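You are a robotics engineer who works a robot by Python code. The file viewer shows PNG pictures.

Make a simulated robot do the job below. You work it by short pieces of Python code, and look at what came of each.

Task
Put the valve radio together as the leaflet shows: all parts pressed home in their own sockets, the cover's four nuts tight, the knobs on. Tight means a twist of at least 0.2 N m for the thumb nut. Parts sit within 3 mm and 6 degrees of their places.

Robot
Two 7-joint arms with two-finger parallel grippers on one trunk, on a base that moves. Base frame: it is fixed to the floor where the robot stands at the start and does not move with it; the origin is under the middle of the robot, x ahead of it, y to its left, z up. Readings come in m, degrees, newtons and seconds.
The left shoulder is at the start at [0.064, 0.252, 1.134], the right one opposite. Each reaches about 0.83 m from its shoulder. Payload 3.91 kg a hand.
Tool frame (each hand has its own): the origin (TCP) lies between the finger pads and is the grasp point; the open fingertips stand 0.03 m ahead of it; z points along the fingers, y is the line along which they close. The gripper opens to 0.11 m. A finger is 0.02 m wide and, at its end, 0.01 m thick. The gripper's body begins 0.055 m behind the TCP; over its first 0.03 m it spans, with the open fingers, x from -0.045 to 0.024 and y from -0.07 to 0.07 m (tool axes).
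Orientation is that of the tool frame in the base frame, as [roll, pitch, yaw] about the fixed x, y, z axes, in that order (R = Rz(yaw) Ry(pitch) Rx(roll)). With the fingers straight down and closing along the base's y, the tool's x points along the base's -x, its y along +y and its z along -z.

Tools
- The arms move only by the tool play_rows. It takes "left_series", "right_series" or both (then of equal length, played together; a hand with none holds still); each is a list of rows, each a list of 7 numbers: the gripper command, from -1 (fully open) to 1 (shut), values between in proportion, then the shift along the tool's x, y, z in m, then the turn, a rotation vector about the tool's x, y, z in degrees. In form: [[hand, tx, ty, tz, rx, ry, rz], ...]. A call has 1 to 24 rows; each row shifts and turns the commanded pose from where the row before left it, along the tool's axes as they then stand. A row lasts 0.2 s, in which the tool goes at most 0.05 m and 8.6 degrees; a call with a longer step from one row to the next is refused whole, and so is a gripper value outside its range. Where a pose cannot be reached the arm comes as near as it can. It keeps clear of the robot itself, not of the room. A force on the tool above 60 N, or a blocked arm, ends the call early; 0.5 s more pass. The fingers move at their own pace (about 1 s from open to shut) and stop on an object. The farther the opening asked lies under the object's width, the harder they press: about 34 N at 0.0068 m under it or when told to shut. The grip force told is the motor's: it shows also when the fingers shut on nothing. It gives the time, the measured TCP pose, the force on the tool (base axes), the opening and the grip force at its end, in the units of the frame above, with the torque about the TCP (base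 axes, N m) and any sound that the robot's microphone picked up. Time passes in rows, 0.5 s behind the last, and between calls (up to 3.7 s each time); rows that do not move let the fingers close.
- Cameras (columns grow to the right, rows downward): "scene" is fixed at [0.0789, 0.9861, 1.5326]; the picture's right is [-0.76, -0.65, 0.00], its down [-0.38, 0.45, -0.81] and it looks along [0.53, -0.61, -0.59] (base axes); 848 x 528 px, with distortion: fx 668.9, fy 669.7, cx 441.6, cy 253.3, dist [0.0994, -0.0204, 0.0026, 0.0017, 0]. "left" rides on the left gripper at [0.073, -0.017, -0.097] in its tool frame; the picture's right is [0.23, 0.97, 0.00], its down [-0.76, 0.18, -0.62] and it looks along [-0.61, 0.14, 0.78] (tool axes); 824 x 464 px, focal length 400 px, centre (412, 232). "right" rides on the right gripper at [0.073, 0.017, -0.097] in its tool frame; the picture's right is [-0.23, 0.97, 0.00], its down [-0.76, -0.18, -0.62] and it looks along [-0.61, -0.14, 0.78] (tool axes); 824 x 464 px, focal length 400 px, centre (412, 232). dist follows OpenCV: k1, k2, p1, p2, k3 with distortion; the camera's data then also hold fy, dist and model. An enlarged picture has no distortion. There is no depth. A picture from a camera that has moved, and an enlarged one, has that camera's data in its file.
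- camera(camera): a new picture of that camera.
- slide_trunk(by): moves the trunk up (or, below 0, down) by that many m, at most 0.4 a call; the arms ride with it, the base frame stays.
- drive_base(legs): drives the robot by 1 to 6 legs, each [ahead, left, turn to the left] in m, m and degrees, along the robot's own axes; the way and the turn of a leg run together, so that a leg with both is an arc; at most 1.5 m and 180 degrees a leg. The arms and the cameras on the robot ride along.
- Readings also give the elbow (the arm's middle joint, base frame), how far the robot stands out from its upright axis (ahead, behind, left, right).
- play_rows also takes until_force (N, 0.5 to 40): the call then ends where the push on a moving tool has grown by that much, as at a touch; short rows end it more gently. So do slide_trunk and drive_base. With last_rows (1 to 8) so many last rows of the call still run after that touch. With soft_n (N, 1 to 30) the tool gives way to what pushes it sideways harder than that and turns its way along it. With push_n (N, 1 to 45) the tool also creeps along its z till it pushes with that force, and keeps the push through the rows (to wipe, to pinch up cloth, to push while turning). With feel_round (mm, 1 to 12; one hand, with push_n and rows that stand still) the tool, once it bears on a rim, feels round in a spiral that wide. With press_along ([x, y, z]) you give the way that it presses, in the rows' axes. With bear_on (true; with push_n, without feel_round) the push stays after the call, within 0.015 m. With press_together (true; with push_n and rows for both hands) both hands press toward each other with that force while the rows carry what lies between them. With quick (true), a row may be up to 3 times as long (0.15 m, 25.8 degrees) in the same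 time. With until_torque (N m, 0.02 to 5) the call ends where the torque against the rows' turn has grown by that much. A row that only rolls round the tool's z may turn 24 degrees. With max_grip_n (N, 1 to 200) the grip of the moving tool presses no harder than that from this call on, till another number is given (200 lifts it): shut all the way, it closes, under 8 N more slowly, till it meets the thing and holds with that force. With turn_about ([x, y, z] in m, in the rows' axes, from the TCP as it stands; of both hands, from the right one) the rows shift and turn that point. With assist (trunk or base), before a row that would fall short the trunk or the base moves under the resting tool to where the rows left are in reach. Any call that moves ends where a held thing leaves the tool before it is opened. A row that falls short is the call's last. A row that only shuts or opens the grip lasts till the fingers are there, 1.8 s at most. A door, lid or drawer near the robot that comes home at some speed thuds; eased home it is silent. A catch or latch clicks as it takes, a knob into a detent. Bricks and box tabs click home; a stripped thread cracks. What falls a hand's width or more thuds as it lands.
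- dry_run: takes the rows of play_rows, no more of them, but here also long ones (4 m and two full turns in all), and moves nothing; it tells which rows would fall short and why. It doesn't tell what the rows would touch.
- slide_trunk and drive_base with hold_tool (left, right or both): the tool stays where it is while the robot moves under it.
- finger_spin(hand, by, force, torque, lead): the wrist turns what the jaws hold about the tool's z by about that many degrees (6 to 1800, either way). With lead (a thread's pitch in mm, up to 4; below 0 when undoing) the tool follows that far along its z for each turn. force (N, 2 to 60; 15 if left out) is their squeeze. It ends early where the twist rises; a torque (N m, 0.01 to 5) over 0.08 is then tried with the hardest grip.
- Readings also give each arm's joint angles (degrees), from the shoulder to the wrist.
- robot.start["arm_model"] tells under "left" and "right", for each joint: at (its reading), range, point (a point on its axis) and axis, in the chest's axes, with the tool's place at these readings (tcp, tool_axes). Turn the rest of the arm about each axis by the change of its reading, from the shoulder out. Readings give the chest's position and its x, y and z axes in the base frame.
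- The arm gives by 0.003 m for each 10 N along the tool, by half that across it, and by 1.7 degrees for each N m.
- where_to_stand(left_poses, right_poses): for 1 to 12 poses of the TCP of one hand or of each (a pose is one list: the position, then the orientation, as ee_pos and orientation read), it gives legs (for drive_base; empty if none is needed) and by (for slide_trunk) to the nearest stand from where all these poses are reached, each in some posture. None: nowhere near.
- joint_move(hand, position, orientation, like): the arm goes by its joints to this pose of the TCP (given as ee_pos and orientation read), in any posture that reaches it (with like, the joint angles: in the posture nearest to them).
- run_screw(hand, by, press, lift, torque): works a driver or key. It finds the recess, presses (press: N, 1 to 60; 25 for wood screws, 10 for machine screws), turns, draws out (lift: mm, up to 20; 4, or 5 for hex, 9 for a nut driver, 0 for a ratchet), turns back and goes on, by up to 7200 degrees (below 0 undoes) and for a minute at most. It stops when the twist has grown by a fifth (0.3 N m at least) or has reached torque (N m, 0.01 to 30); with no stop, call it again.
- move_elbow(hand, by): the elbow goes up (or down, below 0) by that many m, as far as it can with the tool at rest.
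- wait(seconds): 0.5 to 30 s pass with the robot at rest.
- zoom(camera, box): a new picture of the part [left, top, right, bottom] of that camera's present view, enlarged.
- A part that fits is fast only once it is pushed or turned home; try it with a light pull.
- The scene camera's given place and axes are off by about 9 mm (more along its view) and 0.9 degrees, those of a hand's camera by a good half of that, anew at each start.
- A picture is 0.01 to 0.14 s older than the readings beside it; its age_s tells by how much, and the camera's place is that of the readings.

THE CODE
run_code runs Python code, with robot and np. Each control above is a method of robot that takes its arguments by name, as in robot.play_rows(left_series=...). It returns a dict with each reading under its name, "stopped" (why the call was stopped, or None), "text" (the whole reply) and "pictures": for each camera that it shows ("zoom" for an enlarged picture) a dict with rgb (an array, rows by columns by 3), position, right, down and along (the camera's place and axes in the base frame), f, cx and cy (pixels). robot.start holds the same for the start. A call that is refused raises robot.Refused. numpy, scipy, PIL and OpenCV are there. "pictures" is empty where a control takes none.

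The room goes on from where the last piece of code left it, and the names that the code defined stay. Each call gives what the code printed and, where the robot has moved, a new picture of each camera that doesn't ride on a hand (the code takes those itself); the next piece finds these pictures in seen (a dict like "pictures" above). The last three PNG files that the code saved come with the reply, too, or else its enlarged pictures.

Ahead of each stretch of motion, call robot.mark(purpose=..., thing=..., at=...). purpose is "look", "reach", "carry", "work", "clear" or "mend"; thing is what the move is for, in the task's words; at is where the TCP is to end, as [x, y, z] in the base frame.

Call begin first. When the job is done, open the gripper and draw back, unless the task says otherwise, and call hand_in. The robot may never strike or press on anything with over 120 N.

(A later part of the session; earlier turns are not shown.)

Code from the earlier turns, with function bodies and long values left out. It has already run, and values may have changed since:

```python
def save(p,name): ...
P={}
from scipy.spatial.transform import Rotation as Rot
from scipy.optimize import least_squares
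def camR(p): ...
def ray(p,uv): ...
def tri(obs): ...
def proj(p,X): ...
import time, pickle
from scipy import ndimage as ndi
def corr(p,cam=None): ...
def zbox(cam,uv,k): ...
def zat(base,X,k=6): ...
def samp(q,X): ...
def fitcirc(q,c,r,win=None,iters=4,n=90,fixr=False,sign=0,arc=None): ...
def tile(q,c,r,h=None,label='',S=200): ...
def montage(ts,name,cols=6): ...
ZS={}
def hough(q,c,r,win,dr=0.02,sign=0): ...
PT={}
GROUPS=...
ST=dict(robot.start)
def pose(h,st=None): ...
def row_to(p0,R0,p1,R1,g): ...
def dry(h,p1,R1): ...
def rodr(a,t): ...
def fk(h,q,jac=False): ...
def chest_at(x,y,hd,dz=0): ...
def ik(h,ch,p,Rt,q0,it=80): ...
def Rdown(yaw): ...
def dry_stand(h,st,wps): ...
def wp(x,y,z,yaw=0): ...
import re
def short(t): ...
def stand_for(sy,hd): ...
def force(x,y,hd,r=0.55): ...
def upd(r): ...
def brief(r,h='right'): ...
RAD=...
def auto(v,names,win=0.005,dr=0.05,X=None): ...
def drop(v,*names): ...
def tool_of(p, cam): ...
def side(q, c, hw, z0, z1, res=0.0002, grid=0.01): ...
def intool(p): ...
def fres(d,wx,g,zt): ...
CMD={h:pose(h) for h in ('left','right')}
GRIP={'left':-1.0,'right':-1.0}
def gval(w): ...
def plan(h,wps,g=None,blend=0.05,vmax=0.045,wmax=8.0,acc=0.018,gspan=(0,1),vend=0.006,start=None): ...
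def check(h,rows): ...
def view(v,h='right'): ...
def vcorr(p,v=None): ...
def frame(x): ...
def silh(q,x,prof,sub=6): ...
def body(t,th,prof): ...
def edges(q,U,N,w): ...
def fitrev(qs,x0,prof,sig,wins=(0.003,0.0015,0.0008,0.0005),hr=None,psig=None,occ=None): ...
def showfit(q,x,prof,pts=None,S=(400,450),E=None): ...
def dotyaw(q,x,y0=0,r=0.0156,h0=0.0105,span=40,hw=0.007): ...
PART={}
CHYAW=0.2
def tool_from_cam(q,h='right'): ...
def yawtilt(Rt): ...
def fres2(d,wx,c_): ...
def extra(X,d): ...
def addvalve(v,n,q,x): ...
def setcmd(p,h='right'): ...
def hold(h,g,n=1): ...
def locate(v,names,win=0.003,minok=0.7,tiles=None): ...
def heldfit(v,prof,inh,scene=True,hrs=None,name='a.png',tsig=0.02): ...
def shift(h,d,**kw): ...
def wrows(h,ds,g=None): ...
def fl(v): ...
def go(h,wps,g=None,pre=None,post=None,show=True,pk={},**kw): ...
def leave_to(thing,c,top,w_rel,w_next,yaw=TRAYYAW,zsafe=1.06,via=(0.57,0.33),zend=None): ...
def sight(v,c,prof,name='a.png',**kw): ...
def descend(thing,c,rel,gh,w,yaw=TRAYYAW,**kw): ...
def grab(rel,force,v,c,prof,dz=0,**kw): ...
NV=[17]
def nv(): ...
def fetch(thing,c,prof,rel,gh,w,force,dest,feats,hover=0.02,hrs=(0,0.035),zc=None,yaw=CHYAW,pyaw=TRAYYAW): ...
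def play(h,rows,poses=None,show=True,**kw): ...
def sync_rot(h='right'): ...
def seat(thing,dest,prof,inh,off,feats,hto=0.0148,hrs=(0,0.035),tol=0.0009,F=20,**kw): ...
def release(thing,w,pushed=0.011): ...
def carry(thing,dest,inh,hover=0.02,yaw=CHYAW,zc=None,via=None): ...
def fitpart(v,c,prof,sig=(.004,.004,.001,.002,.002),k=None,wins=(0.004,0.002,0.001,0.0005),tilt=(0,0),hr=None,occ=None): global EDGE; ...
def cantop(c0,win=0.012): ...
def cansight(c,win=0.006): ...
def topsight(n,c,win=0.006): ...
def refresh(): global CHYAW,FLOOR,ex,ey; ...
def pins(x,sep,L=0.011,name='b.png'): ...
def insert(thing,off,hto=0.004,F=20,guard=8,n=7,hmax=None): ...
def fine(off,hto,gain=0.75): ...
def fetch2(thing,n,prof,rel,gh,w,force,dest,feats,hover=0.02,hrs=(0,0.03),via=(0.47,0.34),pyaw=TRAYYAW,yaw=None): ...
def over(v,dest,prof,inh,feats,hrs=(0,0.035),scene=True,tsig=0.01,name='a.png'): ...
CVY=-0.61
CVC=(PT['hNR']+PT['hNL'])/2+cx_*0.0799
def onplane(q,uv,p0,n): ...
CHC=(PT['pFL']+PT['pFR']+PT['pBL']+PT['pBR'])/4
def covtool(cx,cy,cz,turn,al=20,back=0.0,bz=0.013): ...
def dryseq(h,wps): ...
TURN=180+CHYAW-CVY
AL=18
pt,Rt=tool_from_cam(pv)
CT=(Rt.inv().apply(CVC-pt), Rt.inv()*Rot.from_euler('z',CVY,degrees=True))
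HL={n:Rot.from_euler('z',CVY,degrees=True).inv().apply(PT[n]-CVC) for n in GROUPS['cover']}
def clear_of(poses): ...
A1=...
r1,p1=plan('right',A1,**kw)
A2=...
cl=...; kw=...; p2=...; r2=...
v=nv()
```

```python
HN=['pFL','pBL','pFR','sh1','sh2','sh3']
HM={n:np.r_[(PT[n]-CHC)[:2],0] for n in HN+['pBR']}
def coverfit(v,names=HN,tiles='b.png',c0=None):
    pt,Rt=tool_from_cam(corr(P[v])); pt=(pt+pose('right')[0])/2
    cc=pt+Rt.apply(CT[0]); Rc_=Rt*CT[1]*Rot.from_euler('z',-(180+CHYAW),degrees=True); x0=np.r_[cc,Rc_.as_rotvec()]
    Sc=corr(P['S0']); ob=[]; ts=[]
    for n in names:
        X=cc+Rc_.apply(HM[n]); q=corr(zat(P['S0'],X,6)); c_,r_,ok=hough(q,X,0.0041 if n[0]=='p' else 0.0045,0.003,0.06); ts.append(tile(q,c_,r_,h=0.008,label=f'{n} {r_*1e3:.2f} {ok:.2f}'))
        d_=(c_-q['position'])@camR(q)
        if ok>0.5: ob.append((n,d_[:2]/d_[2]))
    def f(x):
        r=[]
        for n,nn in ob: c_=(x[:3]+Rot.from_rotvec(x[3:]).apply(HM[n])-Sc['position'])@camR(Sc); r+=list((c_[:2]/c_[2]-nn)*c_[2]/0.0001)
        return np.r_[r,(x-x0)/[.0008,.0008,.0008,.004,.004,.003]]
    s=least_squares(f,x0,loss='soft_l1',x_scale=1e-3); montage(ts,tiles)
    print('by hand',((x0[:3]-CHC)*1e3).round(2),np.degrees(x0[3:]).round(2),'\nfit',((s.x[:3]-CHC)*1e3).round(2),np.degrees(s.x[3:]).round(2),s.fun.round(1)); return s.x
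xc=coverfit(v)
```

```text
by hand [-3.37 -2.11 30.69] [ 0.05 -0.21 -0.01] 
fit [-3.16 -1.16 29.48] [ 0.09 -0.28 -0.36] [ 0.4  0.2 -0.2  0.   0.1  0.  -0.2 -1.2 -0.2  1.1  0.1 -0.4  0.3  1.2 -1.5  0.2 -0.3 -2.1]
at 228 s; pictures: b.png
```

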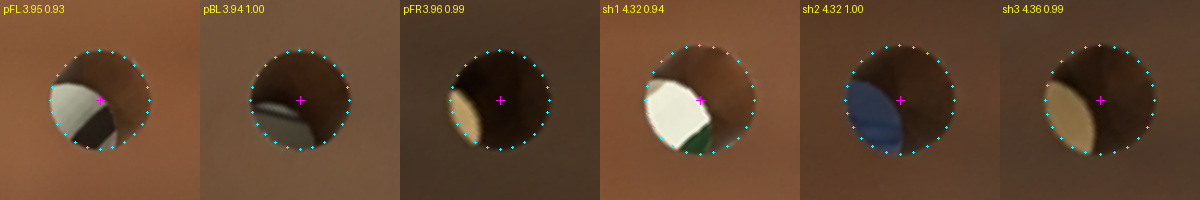

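```python
def covermove(xc,ztop,gain=0.85,steps=(0.5,0.3,0.15,0.05),**kw):
    p,Rr=CMD['right']; d=np.r_[(CHC-xc[:3])[:2]*gain,ztop-xc[2]]; rv=-xc[3:]*gain; piv=p+Rr.apply(CT[0]); rows=[]; pp,Rp=p,Rr; a=0
    for s_ in steps:
        a+=s_; dR=Rot.from_rotvec(rv*a); p1=piv+d*a+dR.apply(p-piv); R1=dR*Rr; rows.append(row_to(pp,Rp,p1,R1,1)); pp,Rp=p1,R1
    return play('right',rows,**kw)
covermove(xc,1.0145)
v=nv(); save(view(v),'a.png'); xc=coverfit(v)
```

```text
t 229.8 stop: None pos [0.4551, 0.5491, 1.0622] ori [161.8, -0.2, -89.3] F [0.1, 0.1, -2.5] M [-0.01, -0.01, 0.01] w 0.0112 gf 33.4 q [121.6, 22.3, -78.9, 82.7, 111.4, -101.4, 8.8]
   meas-cmd [-2.5  1.6  0.3] [-0.15 -0.01  0.22]
by hand [ 0.21  1.53 15.99] [-0.25 -0.03  0.52] 
fit [ 0.23  1.28 15.25] [-0.24  0.05  0.16] [ 0.3  0.3 -0.3 -0.1 -0.2  0.1 -0.3 -0.8  0.1  1.1  0.4 -0.7  0.  -0.3 -0.9  0.1  0.4 -2.1]
at 230 s; pictures: scene, a.png, b.png
```

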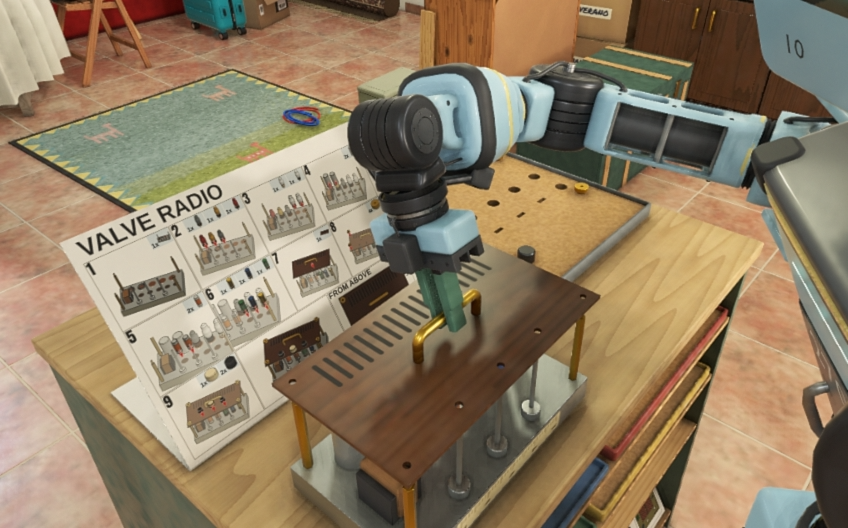

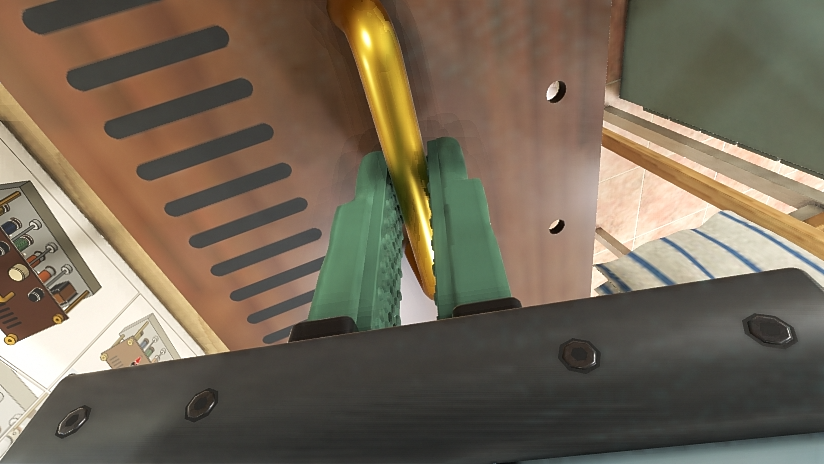

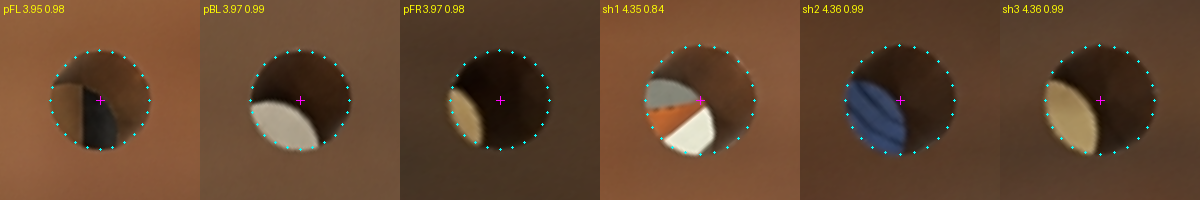

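```python
p,Rr=CMD['right']; d=np.r_[(CHC-xc[:3])[:2]*0.8,-0.001]; dR=Rot.from_rotvec(-xc[3:]*0.6); piv=p+Rr.apply(CT[0]); p1=piv+d+dR.apply(p-piv); R1=dR*Rr
rows=[row_to(p,Rr,p1,R1,1)]+[[1.0]+fl(R1.inv().apply([0,0,-s_]))+[0,0,0] for s_ in [0.002,0.003,0.003,0.003,0.003,0.003,0.003,0.003,0.002,0.002,0.002,0.002]]
r=play('right',rows,until_force=7)
v=nv(); save(view(v),'a.png'); xc=coverfit(v)
```

```text
t 232.9 stop: stopped in row 13 (right hand): the force on the tool changed by as much as was asked; the commanded pose now lies on the row's line, as far along as the tool got pos [0.4554, 0.5463, 1.0363] ori [161.8, 0.0, -89.4] F [0.9, 0.5, -2.9] M [-0.01, 0.0, -0.01] w 0.0112 gf 33.9 q [118.9, 23.4, -79.4, 84.8, 109.3, -99.4, 8.7]
   meas-cmd [-2.  -0.   6.4] [-0.06  0.02  0.16]
   TXT ["stopped in row 13 (right hand): the force on the tool changed by as much as was asked; the commanded pose now lies on the row's line, as far along as the tool got"]
by hand [  1.    -0.85 -10.14] [-0.08  0.01  0.41] 
fit [  0.08  -1.04 -11.05] [ 0.02 -0.04  0.04] [-0.6  1.5  0.   0.  -0.9  0.2  0.4 -3.2  0.  -0.1  0.9 -0.1 -1.1 -0.2 -1.1  0.4 -0.2 -2.1]
at 233 s; pictures: scene, a.png, b.png
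```

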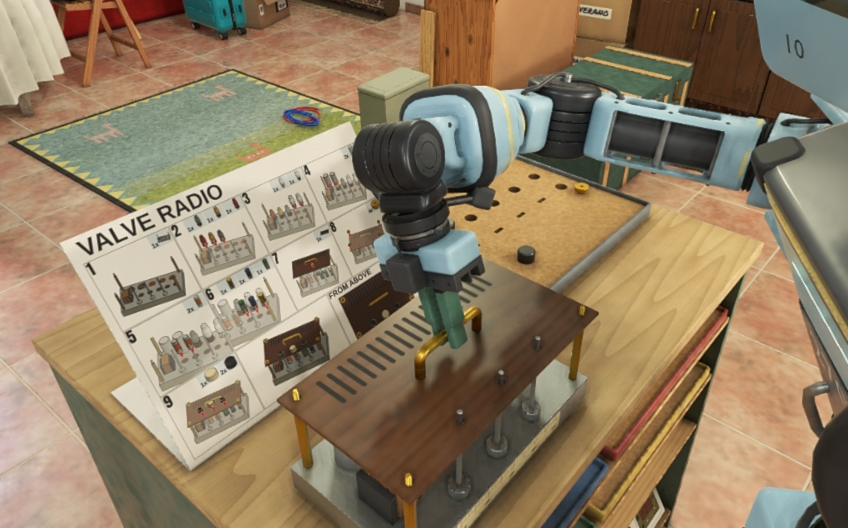

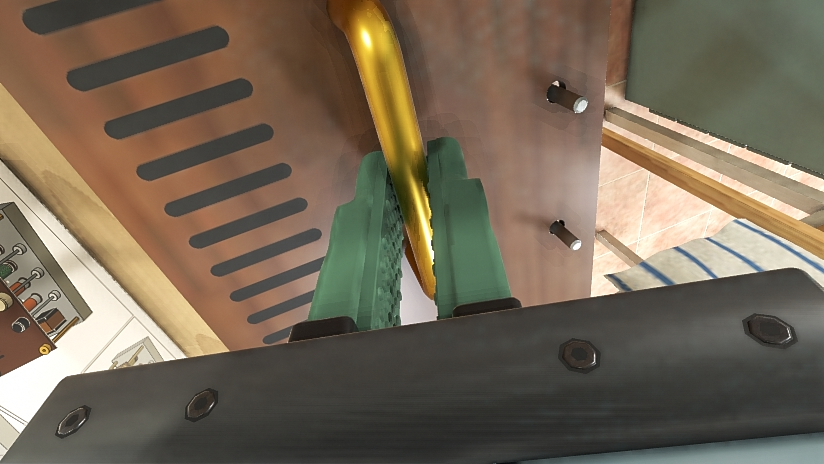

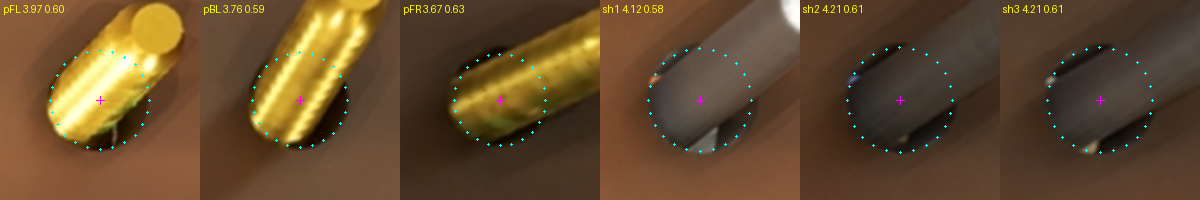

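```python
robot.mark(purpose='work',thing='cover',at=fl(CMD['right'][0]))
down=fl(CMD['right'][1].inv().apply([0,0,-1]))
r=play('right',wrows('right',[[0,0.0008,0]])+hold('right',1,4),push_n=12,press_along=down)
v=nv(); save(view(v),'a.png'); xc=coverfit(v)
```

```text
t 234.2 stop: None pos [0.4555, 0.5464, 1.0363] ori [161.9, 0.0, -89.3] F [-1.0, -2.5, 6.8] M [-0.16, 0.01, 0.04] w 0.0112 gf 34.2 q [118.7, 23.3, -79.3, 84.5, 109.2, -99.4, 8.5]
   meas-cmd [ 0.1 -0.7  0. ] [-0.06 -0.08  0.26]
by hand [  1.05  -0.68 -10.14] [-0.    0.06  0.44] 
fit [  0.18  -1.02 -11.12] [ 0.04 -0.12  0.11] [ 0.3  0.  -0.4  0.1  0.2 -0.3 -0.1 -2.8  0.   2.  -0.2  0.1 -1.1 -0.4 -1.2  0.2 -0.8 -1.9]
at 234 s; pictures: scene, a.png, b.png
```

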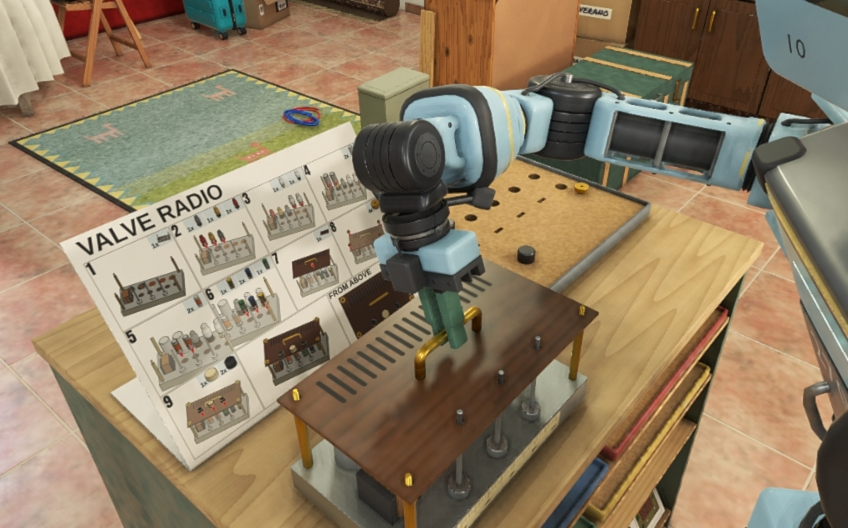

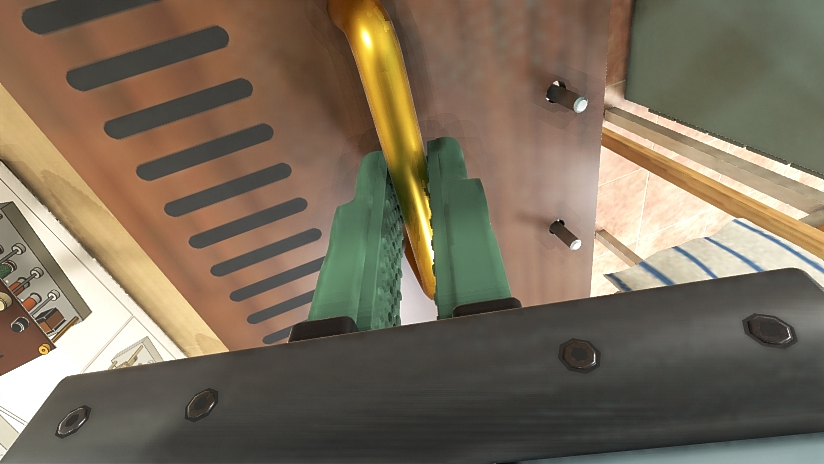

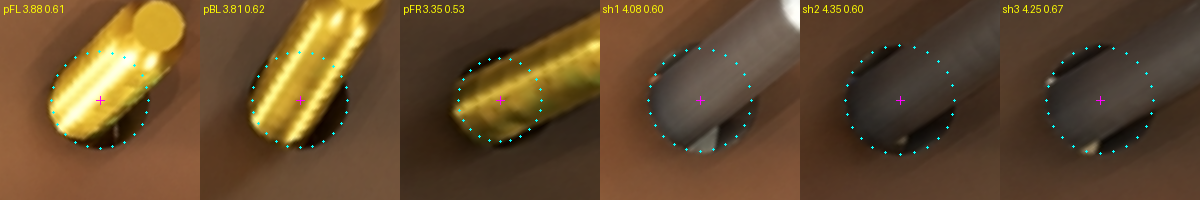

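```python
def polyphase(q,c,n=12,r=0.0131):
    th=np.linspace(0,2*np.pi,240,endpoint=False); u=np.c_[np.cos(th),np.sin(th),0*th]; rr=np.arange(r-0.0013,r+0.0013,0.00003)
    I=samp(q,c+u[:,None,:]*rr[None,:,None]); px=np.linalg.norm(c-q['position'])/q['f']; g=np.linalg.norm(ndi.gaussian_filter1d(I,max(px/0.00003*0.8,2),axis=1,order=1),axis=2); R_=rr[g.argmax(1)]
    A=np.c_[np.ones(240),np.cos(th),np.sin(th),np.cos(n*th),np.sin(n*th)]; s=least_squares(lambda w:(A@w-R_)/0.0001,[r,0,0,0,0],loss='cauchy',x_scale=1e-4).x
    return np.degrees(np.arctan2(s[4],s[3]))/n,np.hypot(s[3],s[4]),s[0]
ts=[]
for n,vv in (('N1','R54'),('N2','R54'),('N3','R2'),('N4','R2'),('N1','R1')):
    q=vcorr(ZS[(vv,n)],vv); c_,r_,ok=fitcirc(q,PT[n],0.0132,win=0.001); print(n,vv,PT[n],[np.round(polyphase(q,c_,k),5) for k in (12,14)]); ts.append(tile(q,c_,r_,S=300))
montage(ts,'a.png')
q=corr(zat(P['S0'],PT['N4'],6)); side(q,PT['N4'],0.02,0.845,0.885,res=0.00007,grid=0.005).save('b.png')
PN=np.array([(0,13.2),(6,13.2),(12.8,13.2),(13.3,12.7)])*1e-3
p=CMD['right'][0]
for yw in (127,):
    print(short(dryseq('right',[(p+[0.015,0,0.05],CMD['right'][1]),wp(0.52,0.28,1.08,110),wp(*PT['N4'][:2],0.94,yw),wp(*PT['N4'][:2],0.891,yw),wp(*PT['N4'][:2],0.98,yw),wp(0.48,0.22,1.055,yw),wp(*PT['pFR'][:2],1.055,yw),wp(*PT['pFR'][:2],1.02,yw),wp(*PT['pFR'][:2],1.02,yw-90),wp(*PT['pFR'][:2],1.02,yw-160),wp(*PT['pBR'][:2],1.05,yw-90),wp(*PT['pBR'][:2],1.02,yw)])))
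```

```text
N1 R54 [0.6327 0.2624 0.872 ] [array([-5.1334,  0.0002,  0.0132]), array([0.4337, 0.0001, 0.0131])]
N2 R54 [0.7342 0.2685 0.872 ] [array([-7.4908,  0.0002,  0.0132]), array([8.5388, 0.    , 0.0132])]
N3 R2 [ 0.834  -0.0692  0.872 ] [array([-8.7904,  0.0002,  0.0133]), array([4.7273, 0.    , 0.0133])]
N4 R2 [ 0.6264 -0.063   0.872 ] [array([3.5925, 0.0002, 0.0132]), array([-11.3111,   0.    ,   0.0132])]
N1 R1 [0.6327 0.2624 0.872 ] [array([-4.8813,  0.0002,  0.0133]), array([-11.6743,   0.    ,   0.0133])]
every row is in reach
at 234 s; pictures: scene, a.png, b.png
```

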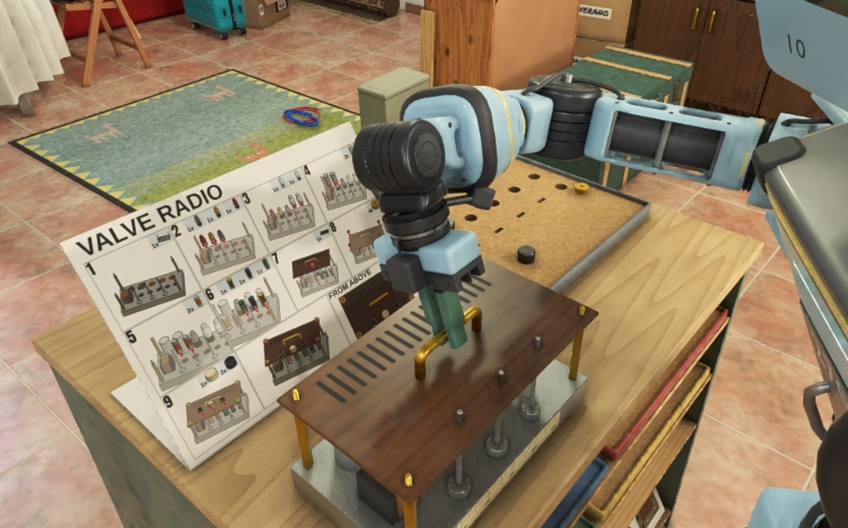

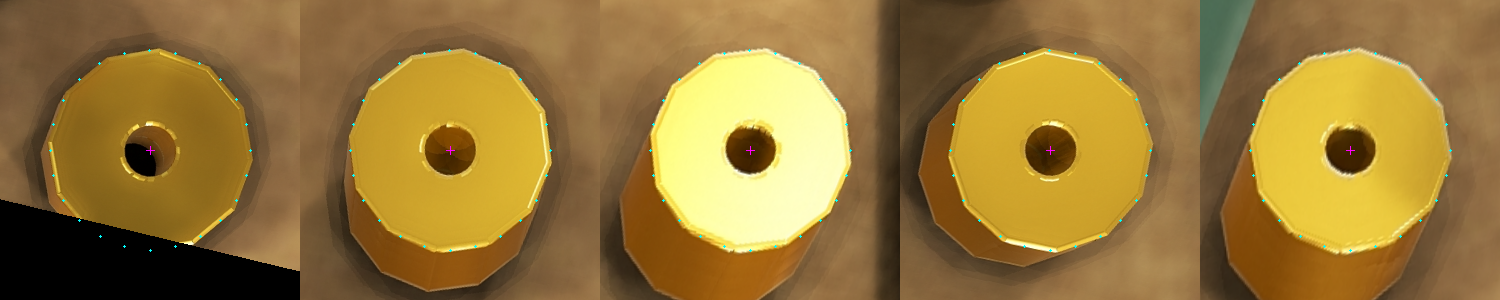

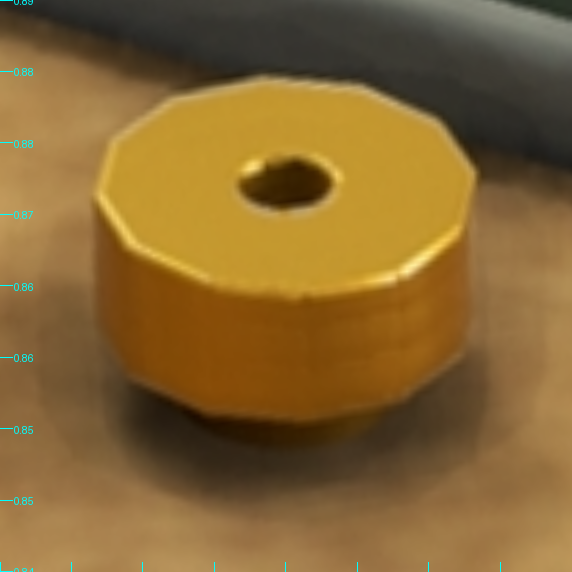

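```python
PN=np.array([(0,8),(4.3,8),(4.35,13.2),(8,13.2),(12.8,13.2),(13.3,12.8)])*1e-3
NYAW={'N1':130,'N2':127.5,'N3':126.2,'N4':138.6}
for n in NYAW: PART[n]=dict(c=np.r_[PT[n][:2],FLOOR]); RAD[n]=0.0132
release('cover',0.03,pushed=0.005)
p,Rr=CMD['right']; c=PART['N4']['c']; yw=NYAW['N4']
robot.mark(purpose='reach',thing='thumb nut',at=fl(c+[0,0,0.0133+0.045]))
r=go('right',[(p+Rr.apply([0,0,-0.05]),Rr,0.025),wp(0.52,0.28,1.08,110)+(0.12,),wp(c[0],c[1],0.97,yw)+(0.04,),wp(c[0],c[1],c[2]+0.0133+0.047,yw)],g=gval(0.042),gspan=(0.3,0.7))
def nutsight(n,c,win=0.006,z=None):
    v=nv(); p=view(v); pc=corr(p); X=np.r_[c[:2],z or c[2]+0.0133]; k=float(np.clip(464/2/((0.0135+win)*1.25/np.linalg.norm(X-pc['position'])*400),1,6))
    q=corr(zbox('right',proj(pc,X)[0],k)); c_,r_,ok=hough(q,X,0.0132,win,0.03); c2,r2,ok2=hough(q,c_,0.0033,0.0008,0.1)
    pt,Rt=tool_from_cam(pc); print('nut',c2,round(r_*1e3,2),round(ok,2),'hole',round(r2*1e3,2),round(ok2,2),((c2-c_)*1e3).round(2),'rel',((c2-pt)*1e3).round(1),yawtilt(Rt).round(2),'phase',np.round(polyphase(q,c2)[0],1)); tile(q,c2,r_).save('b.png'); save(p,'a.png'); return c2-[0,0,0.0133]-pt,ok2,Rt
rel,ok,Rt=nutsight('N4',c)
```

```text
t 235.2 stop: None pos [0.4566, 0.5472, 1.0365] ori [161.8, 0.1, -89.3] F [-0.4, -0.2, 0.7] M [0.02, 0.0, 0.01] w 0.0302 gf 0.0 q [118.8, 23.2, -79.2, 84.4, 109.1, -99.5, 8.6]
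   meas-cmd [1.1 0.8 0.2] [0.04 0.02 0.26]
t 239.7 stop: None pos [0.6273, -0.063, 0.9168] ori [179.8, 0.2, -41.4] F [-1.2, 0.4, -0.1] M [-0.02, -0.05, 0.01] w 0.0424 gf 0.0 q [110.7, 105.1, -90.4, 93.0, 91.4, -83.6, -116.5]
   meas-cmd [ 0.9 -0.  -2.2] [-0.02  0.28  0.  ]
nut [ 0.6265 -0.0613  0.872 ] 13.21 0.63 hole 3.37 1.0 [-0.01  0.04  0.  ] rel [ -0.4   0.9 -43. ] [  0.12   0.1  138.74] phase 3.6
at 240 s; pictures: scene, b.png, a.png
```

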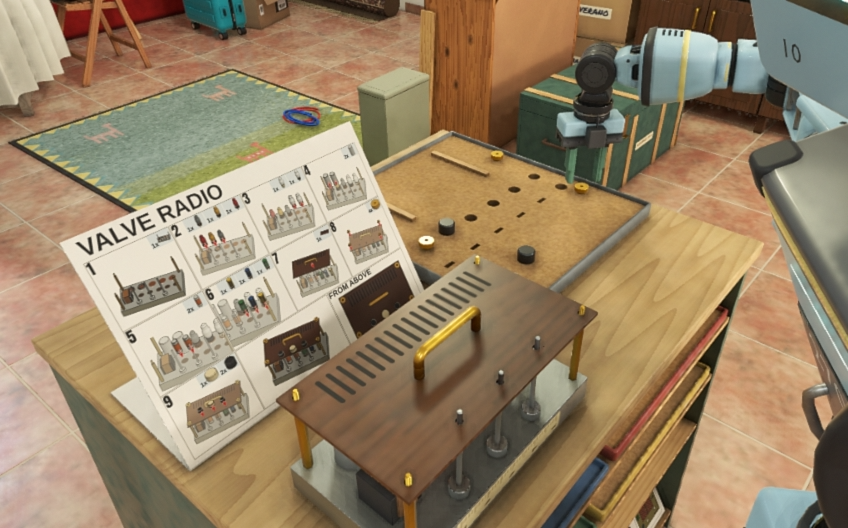

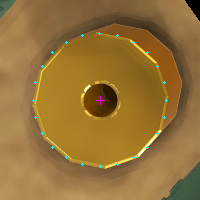

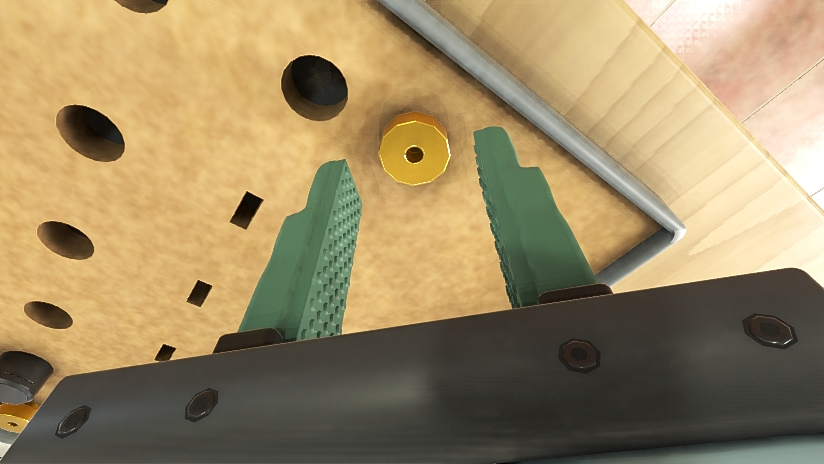

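```python
NGH=0.0335
def nutgrab(n,rel,yw,thing='thumb nut'):
    c=PART[n]['c']; descend(thing,c,rel,NGH,0.036,yaw=yw)
    rel,ok,Rt=nutsight(n,c,win=0.004); assert ok>0.6 and np.hypot(*rel[:2])<0.004 and abs(rel[2]+NGH)<0.004
    d=np.array([rel[0],rel[1],(rel[2]+NGH) if abs(rel[2]+NGH)>0.001 else 0])
    r=play('right',(wrows('right',[d]) if np.linalg.norm(d)>0.0006 else [])+hold('right',1,1),max_grip_n=25)
    rel,ok,Rt=nutsight(n,c,win=0.003); inh=Rt.inv().apply(rel); print('in hand',(inh*1e3).round(2)); assert ST['right_finger_force']>10 and ST['right_gripper_width']>0.02
    return inh
INH=nutgrab('N4',rel,yw)
```

```text
t 240.5 stop: None pos [0.6271, -0.0606, 0.894] ori [179.8, 0.2, -41.4] F [0.0, 0.8, -0.2] M [-0.01, 0.01, -0.01] w 0.0364 gf 0.1 q [111.1, 104.6, -93.9, 92.8, 91.2, -80.3, -116.1]
   meas-cmd [0.7 2.4 1.8] [-0.02  0.28  0.  ]
nut [ 0.6276 -0.0605  0.872 ] 13.29 0.58 hole 3.37 1.0 [-0.03 -0.01  0.  ] rel [ -0.6  -0.9 -21.4] [  0.13   0.07 138.64] phase 3.5
t 241.4 stop: None pos [0.6265, -0.0643, 0.8926] ori [179.8, 0.2, -41.4] F [-0.4, -0.4, -0.4] M [0.02, -0.02, 0.0] w 0.0248 gf 23.3 q [111.0, 104.7, -94.0, 92.6, 91.2, -80.1, -116.5]
   meas-cmd [ 0.7 -0.4  1.6] [-0.01  0.21  0.  ]
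nut [ 0.6263 -0.0626  0.872 ] 13.33 0.53 hole 3.39 1.0 [-0.04  0.02  0.  ] rel [ -0.3   0.8 -20.9] [  0.19   0.13 138.71] phase 3.5
in hand [-0.72 -0.53 34.15]
at 241 s; pictures: scene, b.png, a.png
```

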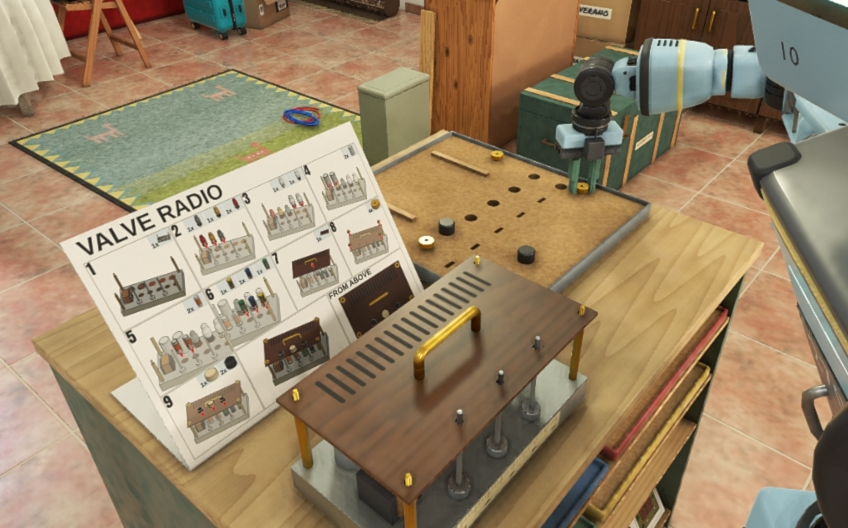

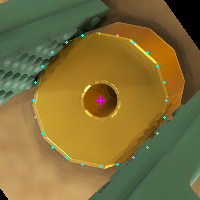

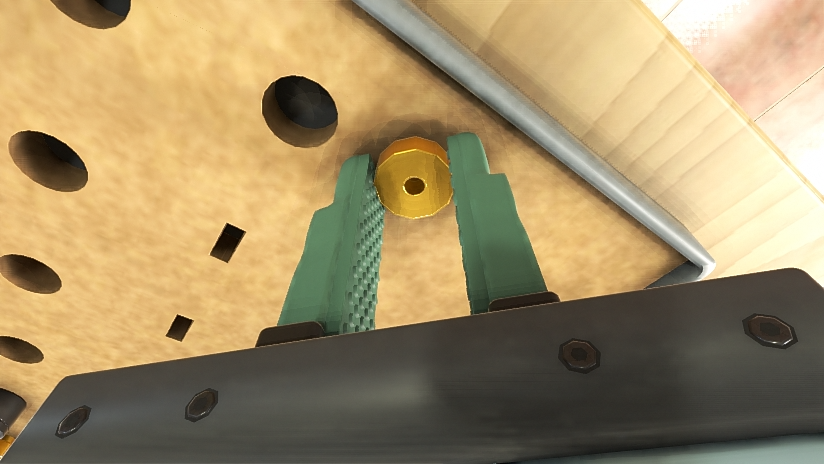

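```python
def nutover(stud,inh,feats):
    v=nv(); p=view(v); tl=[]; locate(v,feats,minok=0.6,win=0.002,tiles=tl); pv=vcorr(p,v); pt,Rt=tool_from_cam(pv); X=pt+Rt.apply(inh)+[0,0,0.0133]
    q=vcorr(zbox('right',proj(pv,X)[0],3.3),v); c1,r1,ok=hough(q,X,0.0132,0.003,0.03); h1,rh1,ok1=hough(q,c1,0.00337,0.0008,0.06)
    qs=corr(zat(P['S0'],X-[0,0,0.008],6)); h2,rh2,ok2=hough(qs,h1,0.00337,0.002,0.08)
    Xn,e=tri([(q,proj(q,h1)[0]),(qs,proj(qs,h2)[0])]); zr=q['position'][2]-(q['position'][2]-X[2])*0.01322/r1
    off=Xn-[0,0,0.0133]-PT[stud]; print('nut off',(off*1e3).round(2),'gap',(e*1e3).round(2),'z by radius',round((zr-Xn[2])*1e3,2),round(ok1,2),round(ok2,2),'in hand',(Rt.inv().apply(Xn-[0,0,0.0133]-pt)*1e3).round(2),yawtilt(Rt).round(2))
    montage([tile(q,h1,rh1,h=0.016),tile(qs,h2,rh2,h=0.016)]+tl,'b.png'); save(p,'a.png'); save(qs,'c.png'); setcmd(pt); return off,ok2
INH=np.array([0,0,0.0333])
carry('thumb nut',PT['pFR'],INH,hover=0.007,yaw=yw,via=(0.47,0.2),zc=1.06)
off,ok=nutover('pFR',INH,['sh3','sh2','pBR'])
```

```text
t 246.1 stop: None pos [0.3696, 0.3921, 1.0433] ori [-179.9, 0.0, -41.4] F [0.0, -0.3, -1.0] M [0.01, -0.01, 0.0] w 0.0245 gf 23.0 q [124.1, 42.4, -75.3, 132.9, 106.8, -100.5, -11.5]
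   meas-cmd [-1.6  0.9  3.6] [ 0.08 -0.07  0.  ]
locate R94 [-0.16 -0.41 -0.4 ] [-0.02  0.    0.01] {'sh3': 0.01}
nut off [-1.47  1.01  8.69] gap [0.26 0.26] z by radius 0.08 1.0 0.96 in hand [-0.28 -0.64 33.45] [ -0.17  -0.04 138.79]
at 246 s; pictures: scene, b.png, a.png, c.png
```

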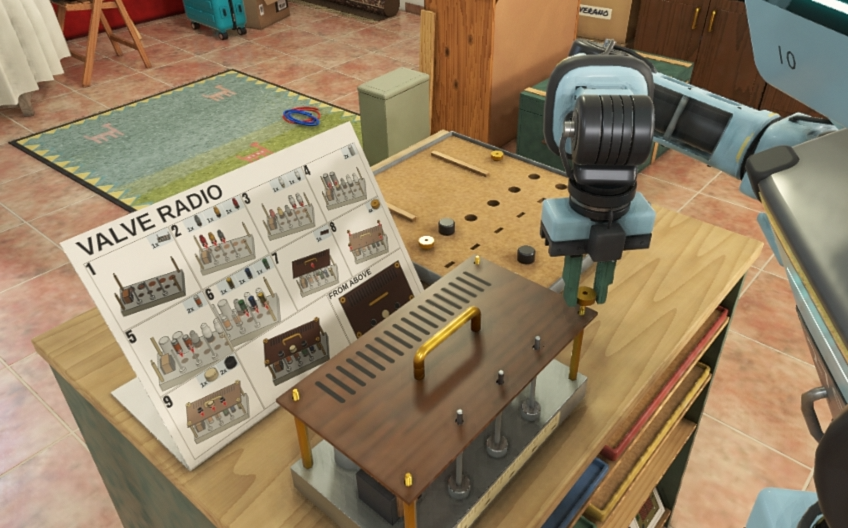

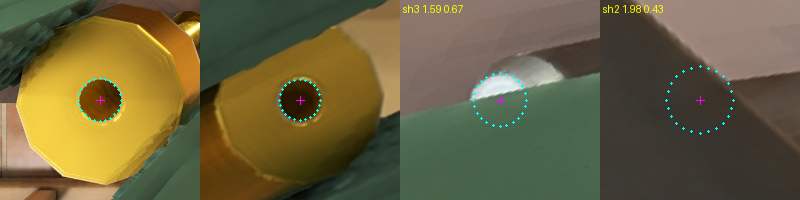

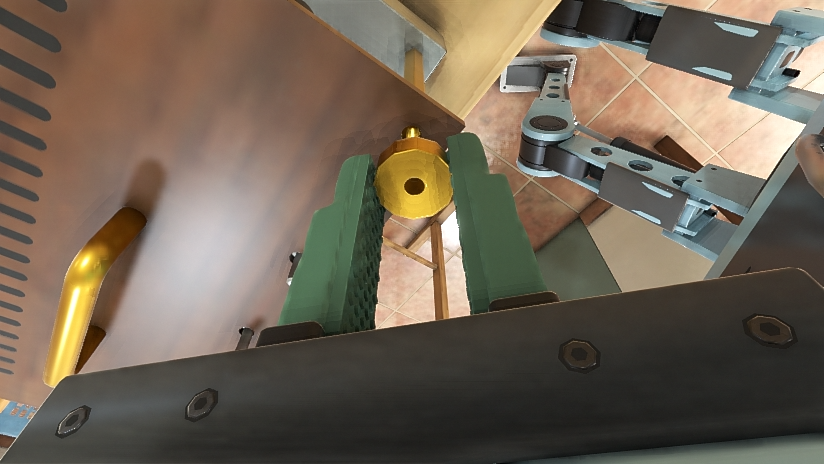

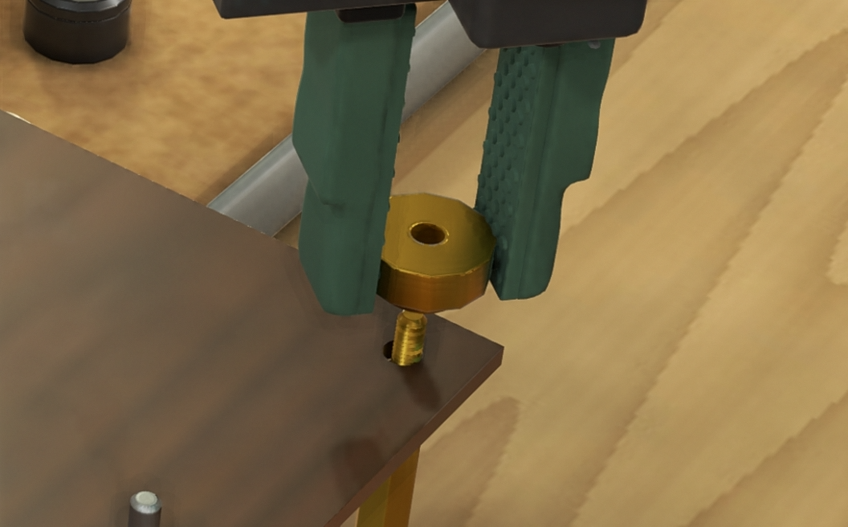

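```python
fine(off,0.0035,gain=0.85)
PS=np.array([(0,3),(2,3),(4,3),(6,3),(9,3),(11,2)])*1e-3; ZC=0.9883
def studloc(v,stud):
    pc=corr(P[v]); B=np.r_[PT[stud][:2],ZC]; q=corr(zbox('right',proj(pc,B)[0],6)); return q,B
off,ok=nutover('pFR',INH,[])
v=f'R{NV[0]}'; q,B=studloc(v,'pFR'); showfit(q,np.r_[B,0,0],PS,S=(600,600)).save('a.png')
```

```text
t 246.8 stop: None pos [0.3708, 0.3912, 1.0368] ori [-179.9, 0.0, -41.4] F [0.4, 0.8, 0.1] M [-0.03, 0.01, -0.01] w 0.0245 gf 23.0 q [123.5, 42.7, -75.6, 133.3, 106.0, -100.2, -11.6]
   meas-cmd [0.1 0.5 0.4] [ 0.06 -0.05  0.  ]
locate R95 [0. 0. 0.] [0. 0. 0.] {}
nut off [-0.45  0.52  4.46] gap [0.05 0.05] z by radius -1.17 0.99 0.94 in hand [ 0.51 -0.26 32.07] [  0.01  -0.11 138.53]
at 247 s; pictures: scene, b.png, c.png, a.png
```

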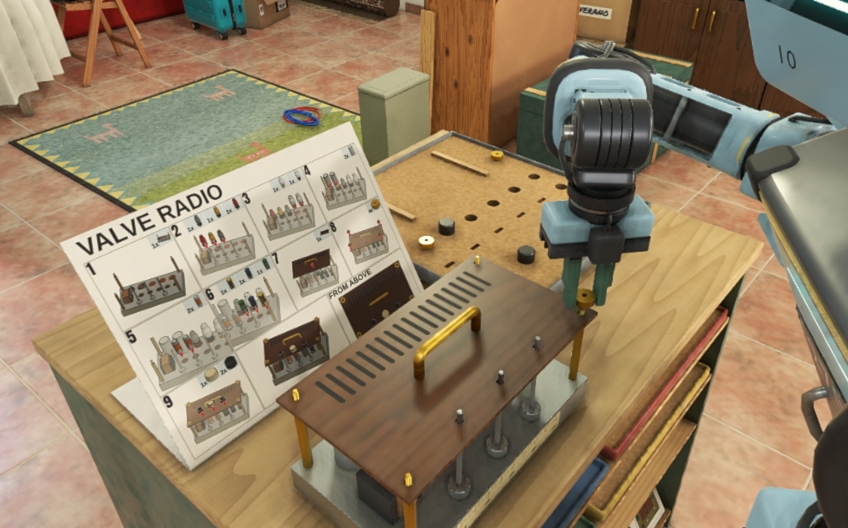

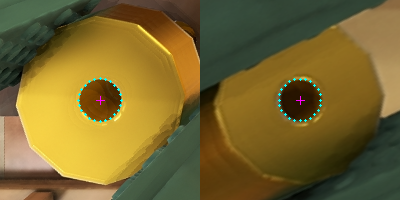

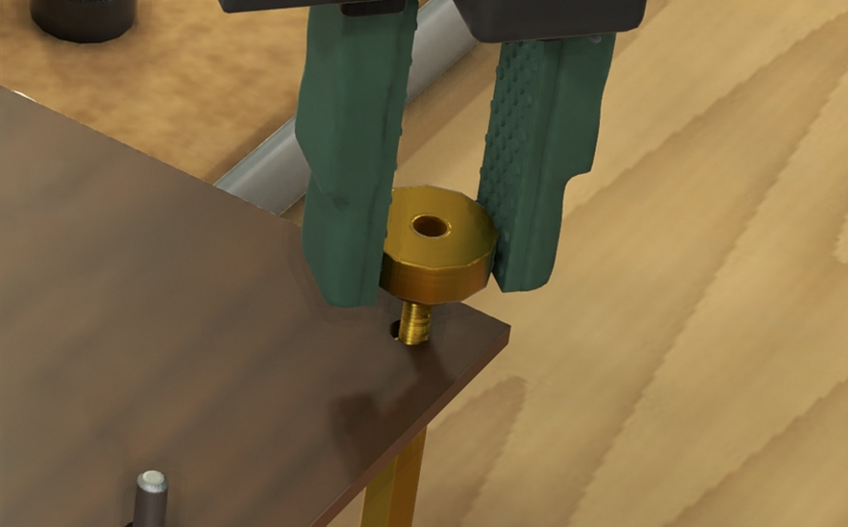

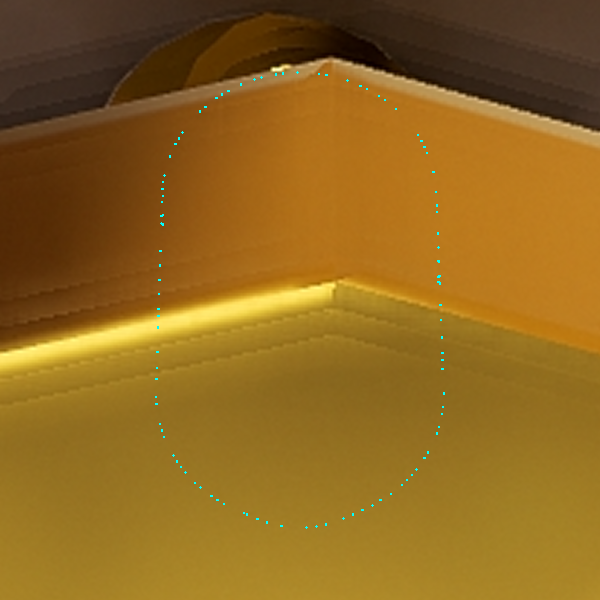

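```python
robot.mark(purpose='work',thing='thumb nut',at=fl(np.r_[PT['pFR'][:2],ZC+0.0333]))
z0=pose('right')[0][2]
r=play('right',wrows('right',[[0.0003,-0.0003,-0.001]]+[[0,0,-0.0015]]*9),until_force=4)
print('sank',(z0-pose('right')[0][2])*1e3)
off,ok=nutover('pFR',INH,[])
```

```text
t 248.9 stop: stopped in row 8 (right hand): the force on the tool changed by as much as was asked; the commanded pose now lies on the row's line, as far along as the tool got pos [0.3711, 0.3907, 1.0266] ori [-179.9, 0.0, -41.4] F [0.4, 0.6, 1.3] M [0.02, 0.06, 0.01] w 0.0245 gf 23.2 q [122.2, 43.1, -76.3, 133.9, 104.3, -99.6, -11.8]
   meas-cmd [ 0.6 -0.8  5.1] [ 0.04 -0.04  0.  ]
   TXT ["stopped in row 8 (right hand): the force on the tool changed by as much as was asked; the commanded pose now lies on the row's line, as far along as the tool got"]
sank 10.199999999999987
locate R96 [0. 0. 0.] [0. 0. 0.] {}
nut off [ 0.69 -0.09 -6.67] gap [0.61 0.61] z by radius 0.53 1.0 0.92 in hand [-0.82  0.14 33.87] [ -0.18  -0.16 138.73]
at 249 s; pictures: scene, b.png, a.png, c.png
```

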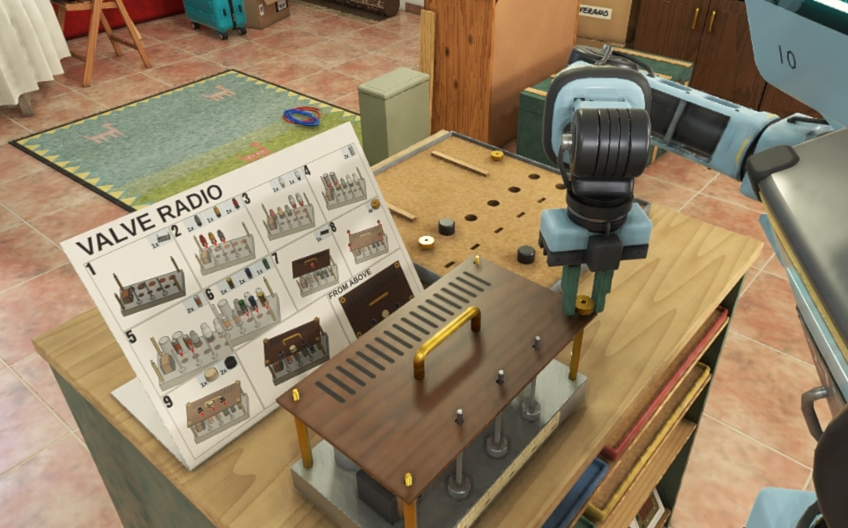

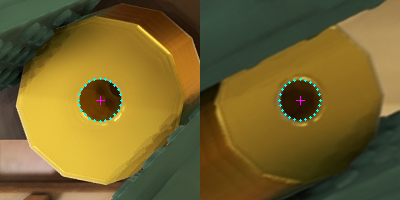

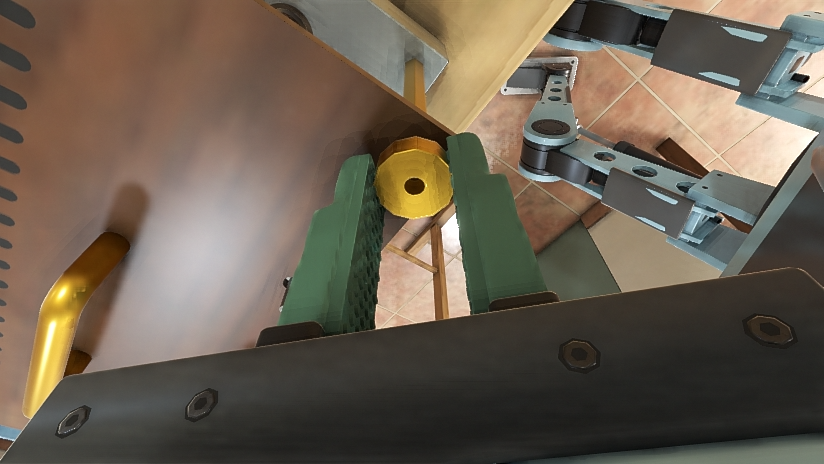

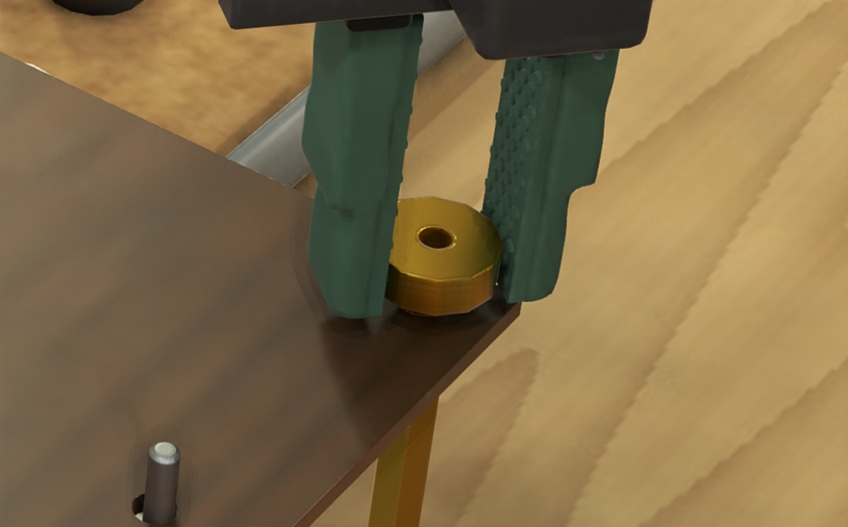

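```python
def nutz(stud,z0,name='b.png'):
    X=np.r_[PT[stud][:2],z0+0.0133]; qs=corr(zat(P['S0'],X-[0,0,0.006],6)); h2,rh2,ok2=hough(qs,X,0.00337,0.0035,0.08); o,d=ray(qs,proj(qs,h2)[0])
    t=((X-o)[:2]@d[:2])/(d[:2]@d[:2]); Y=o+t*d; print('nut bottom above cover',round((Y[2]-0.0133-ZC)*1e3,2),'side',round(np.linalg.norm((Y-X)[:2])*1e3,2),round(ok2,2),'phase',np.round(polyphase(qs,h2)[0],1)); tile(qs,h2,rh2,h=0.018,S=300).save(name); save(qs,'c.png'); return Y[2]-0.0133
zn0=nutz('pFR',0.9934)
def spin(**kw):
    r=upd(robot.finger_spin(hand='right',**kw)); brief(r); CMD['right']=pose('right'); GRIP['right']=gval(ST['right_gripper_width'])
    print([l for l in r['text'].split('\n') if not re.match(r'(t|left_|right_|trunk travel|robot x|stands out|chest |left joints)[\w ,()\']*:',l)]); return r
r=spin(by=360,force=15,torque=0.3,lead=1.0)
zn1=nutz('pFR',zn0-0.001)
```

```text
nut bottom above cover 4.85 side 0.01 0.96 phase 2.8
t 275.0 stop: None pos [0.3714, 0.3905, 1.0259] ori [-179.3, -0.1, -42.1] F [-0.4, -0.6, -0.1] M [0.01, 0.05, 0.01] w 0.0387 gf 0.1 q [110.0, 39.8, -63.2, 134.4, 100.9, -109.6, -8.6]
['fingers rolled: 360.0', 'strokes: 4']
nut bottom above cover 3.77 side 0.04 0.93 phase 3.1
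at 275 s; pictures: scene, b.png, c.png
```

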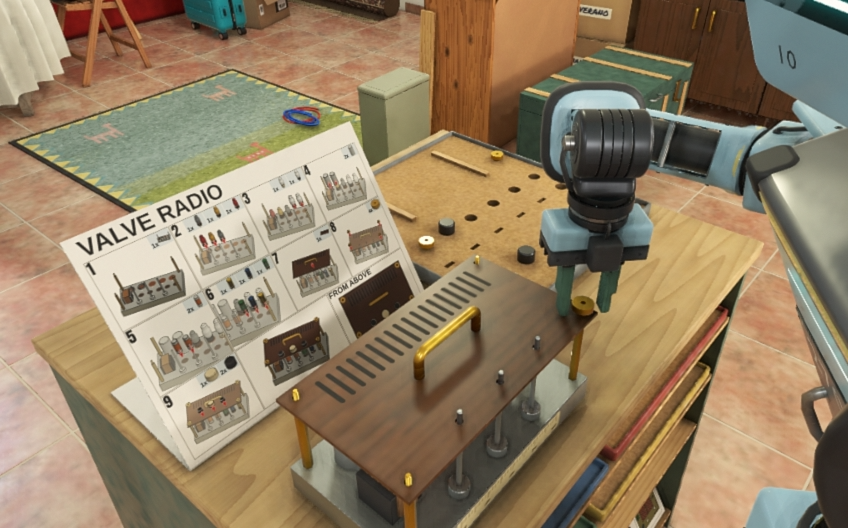

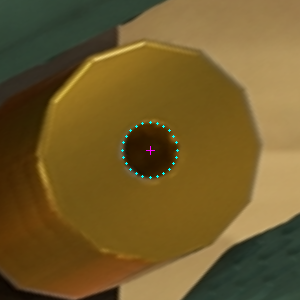

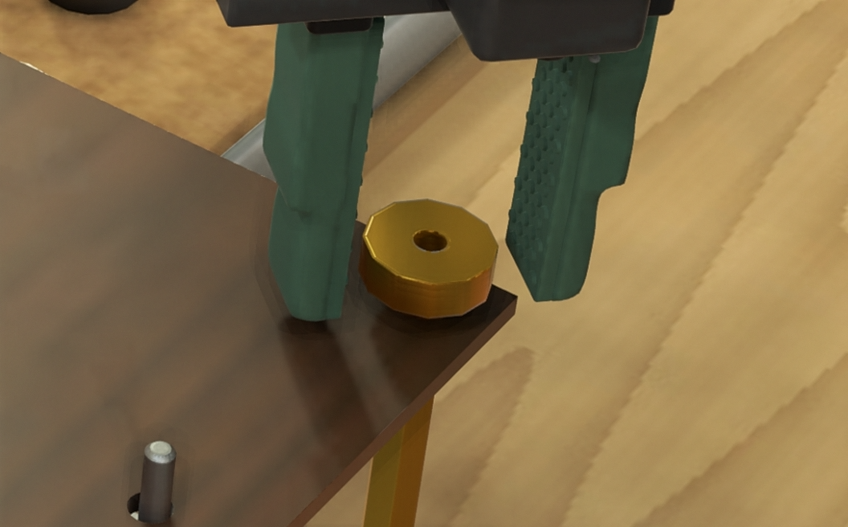

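```python
t0=time.time()
r=spin(by=1800,force=15,torque=0.3,lead=1.0)
zn2=nutz('pFR',ZC); print(time.time()-t0)
```

```text
t 344.0 stop: None pos [0.3707, 0.3898, 1.022] ori [179.9, 0.4, 158.0] F [-0.2, -0.5, 0.0] M [0.01, -0.01, 0.02] w 0.0394 gf 0.1 q [110.7, 39.6, -63.8, 134.2, 101.3, -109.6, 151.7]
['fingers rolled: 1240.0', 'strokes: 8']
nut bottom above cover 0.87 side 0.01 1.0 phase -14.9
65.72486472129822
at 344 s; pictures: scene, b.png, c.png
```

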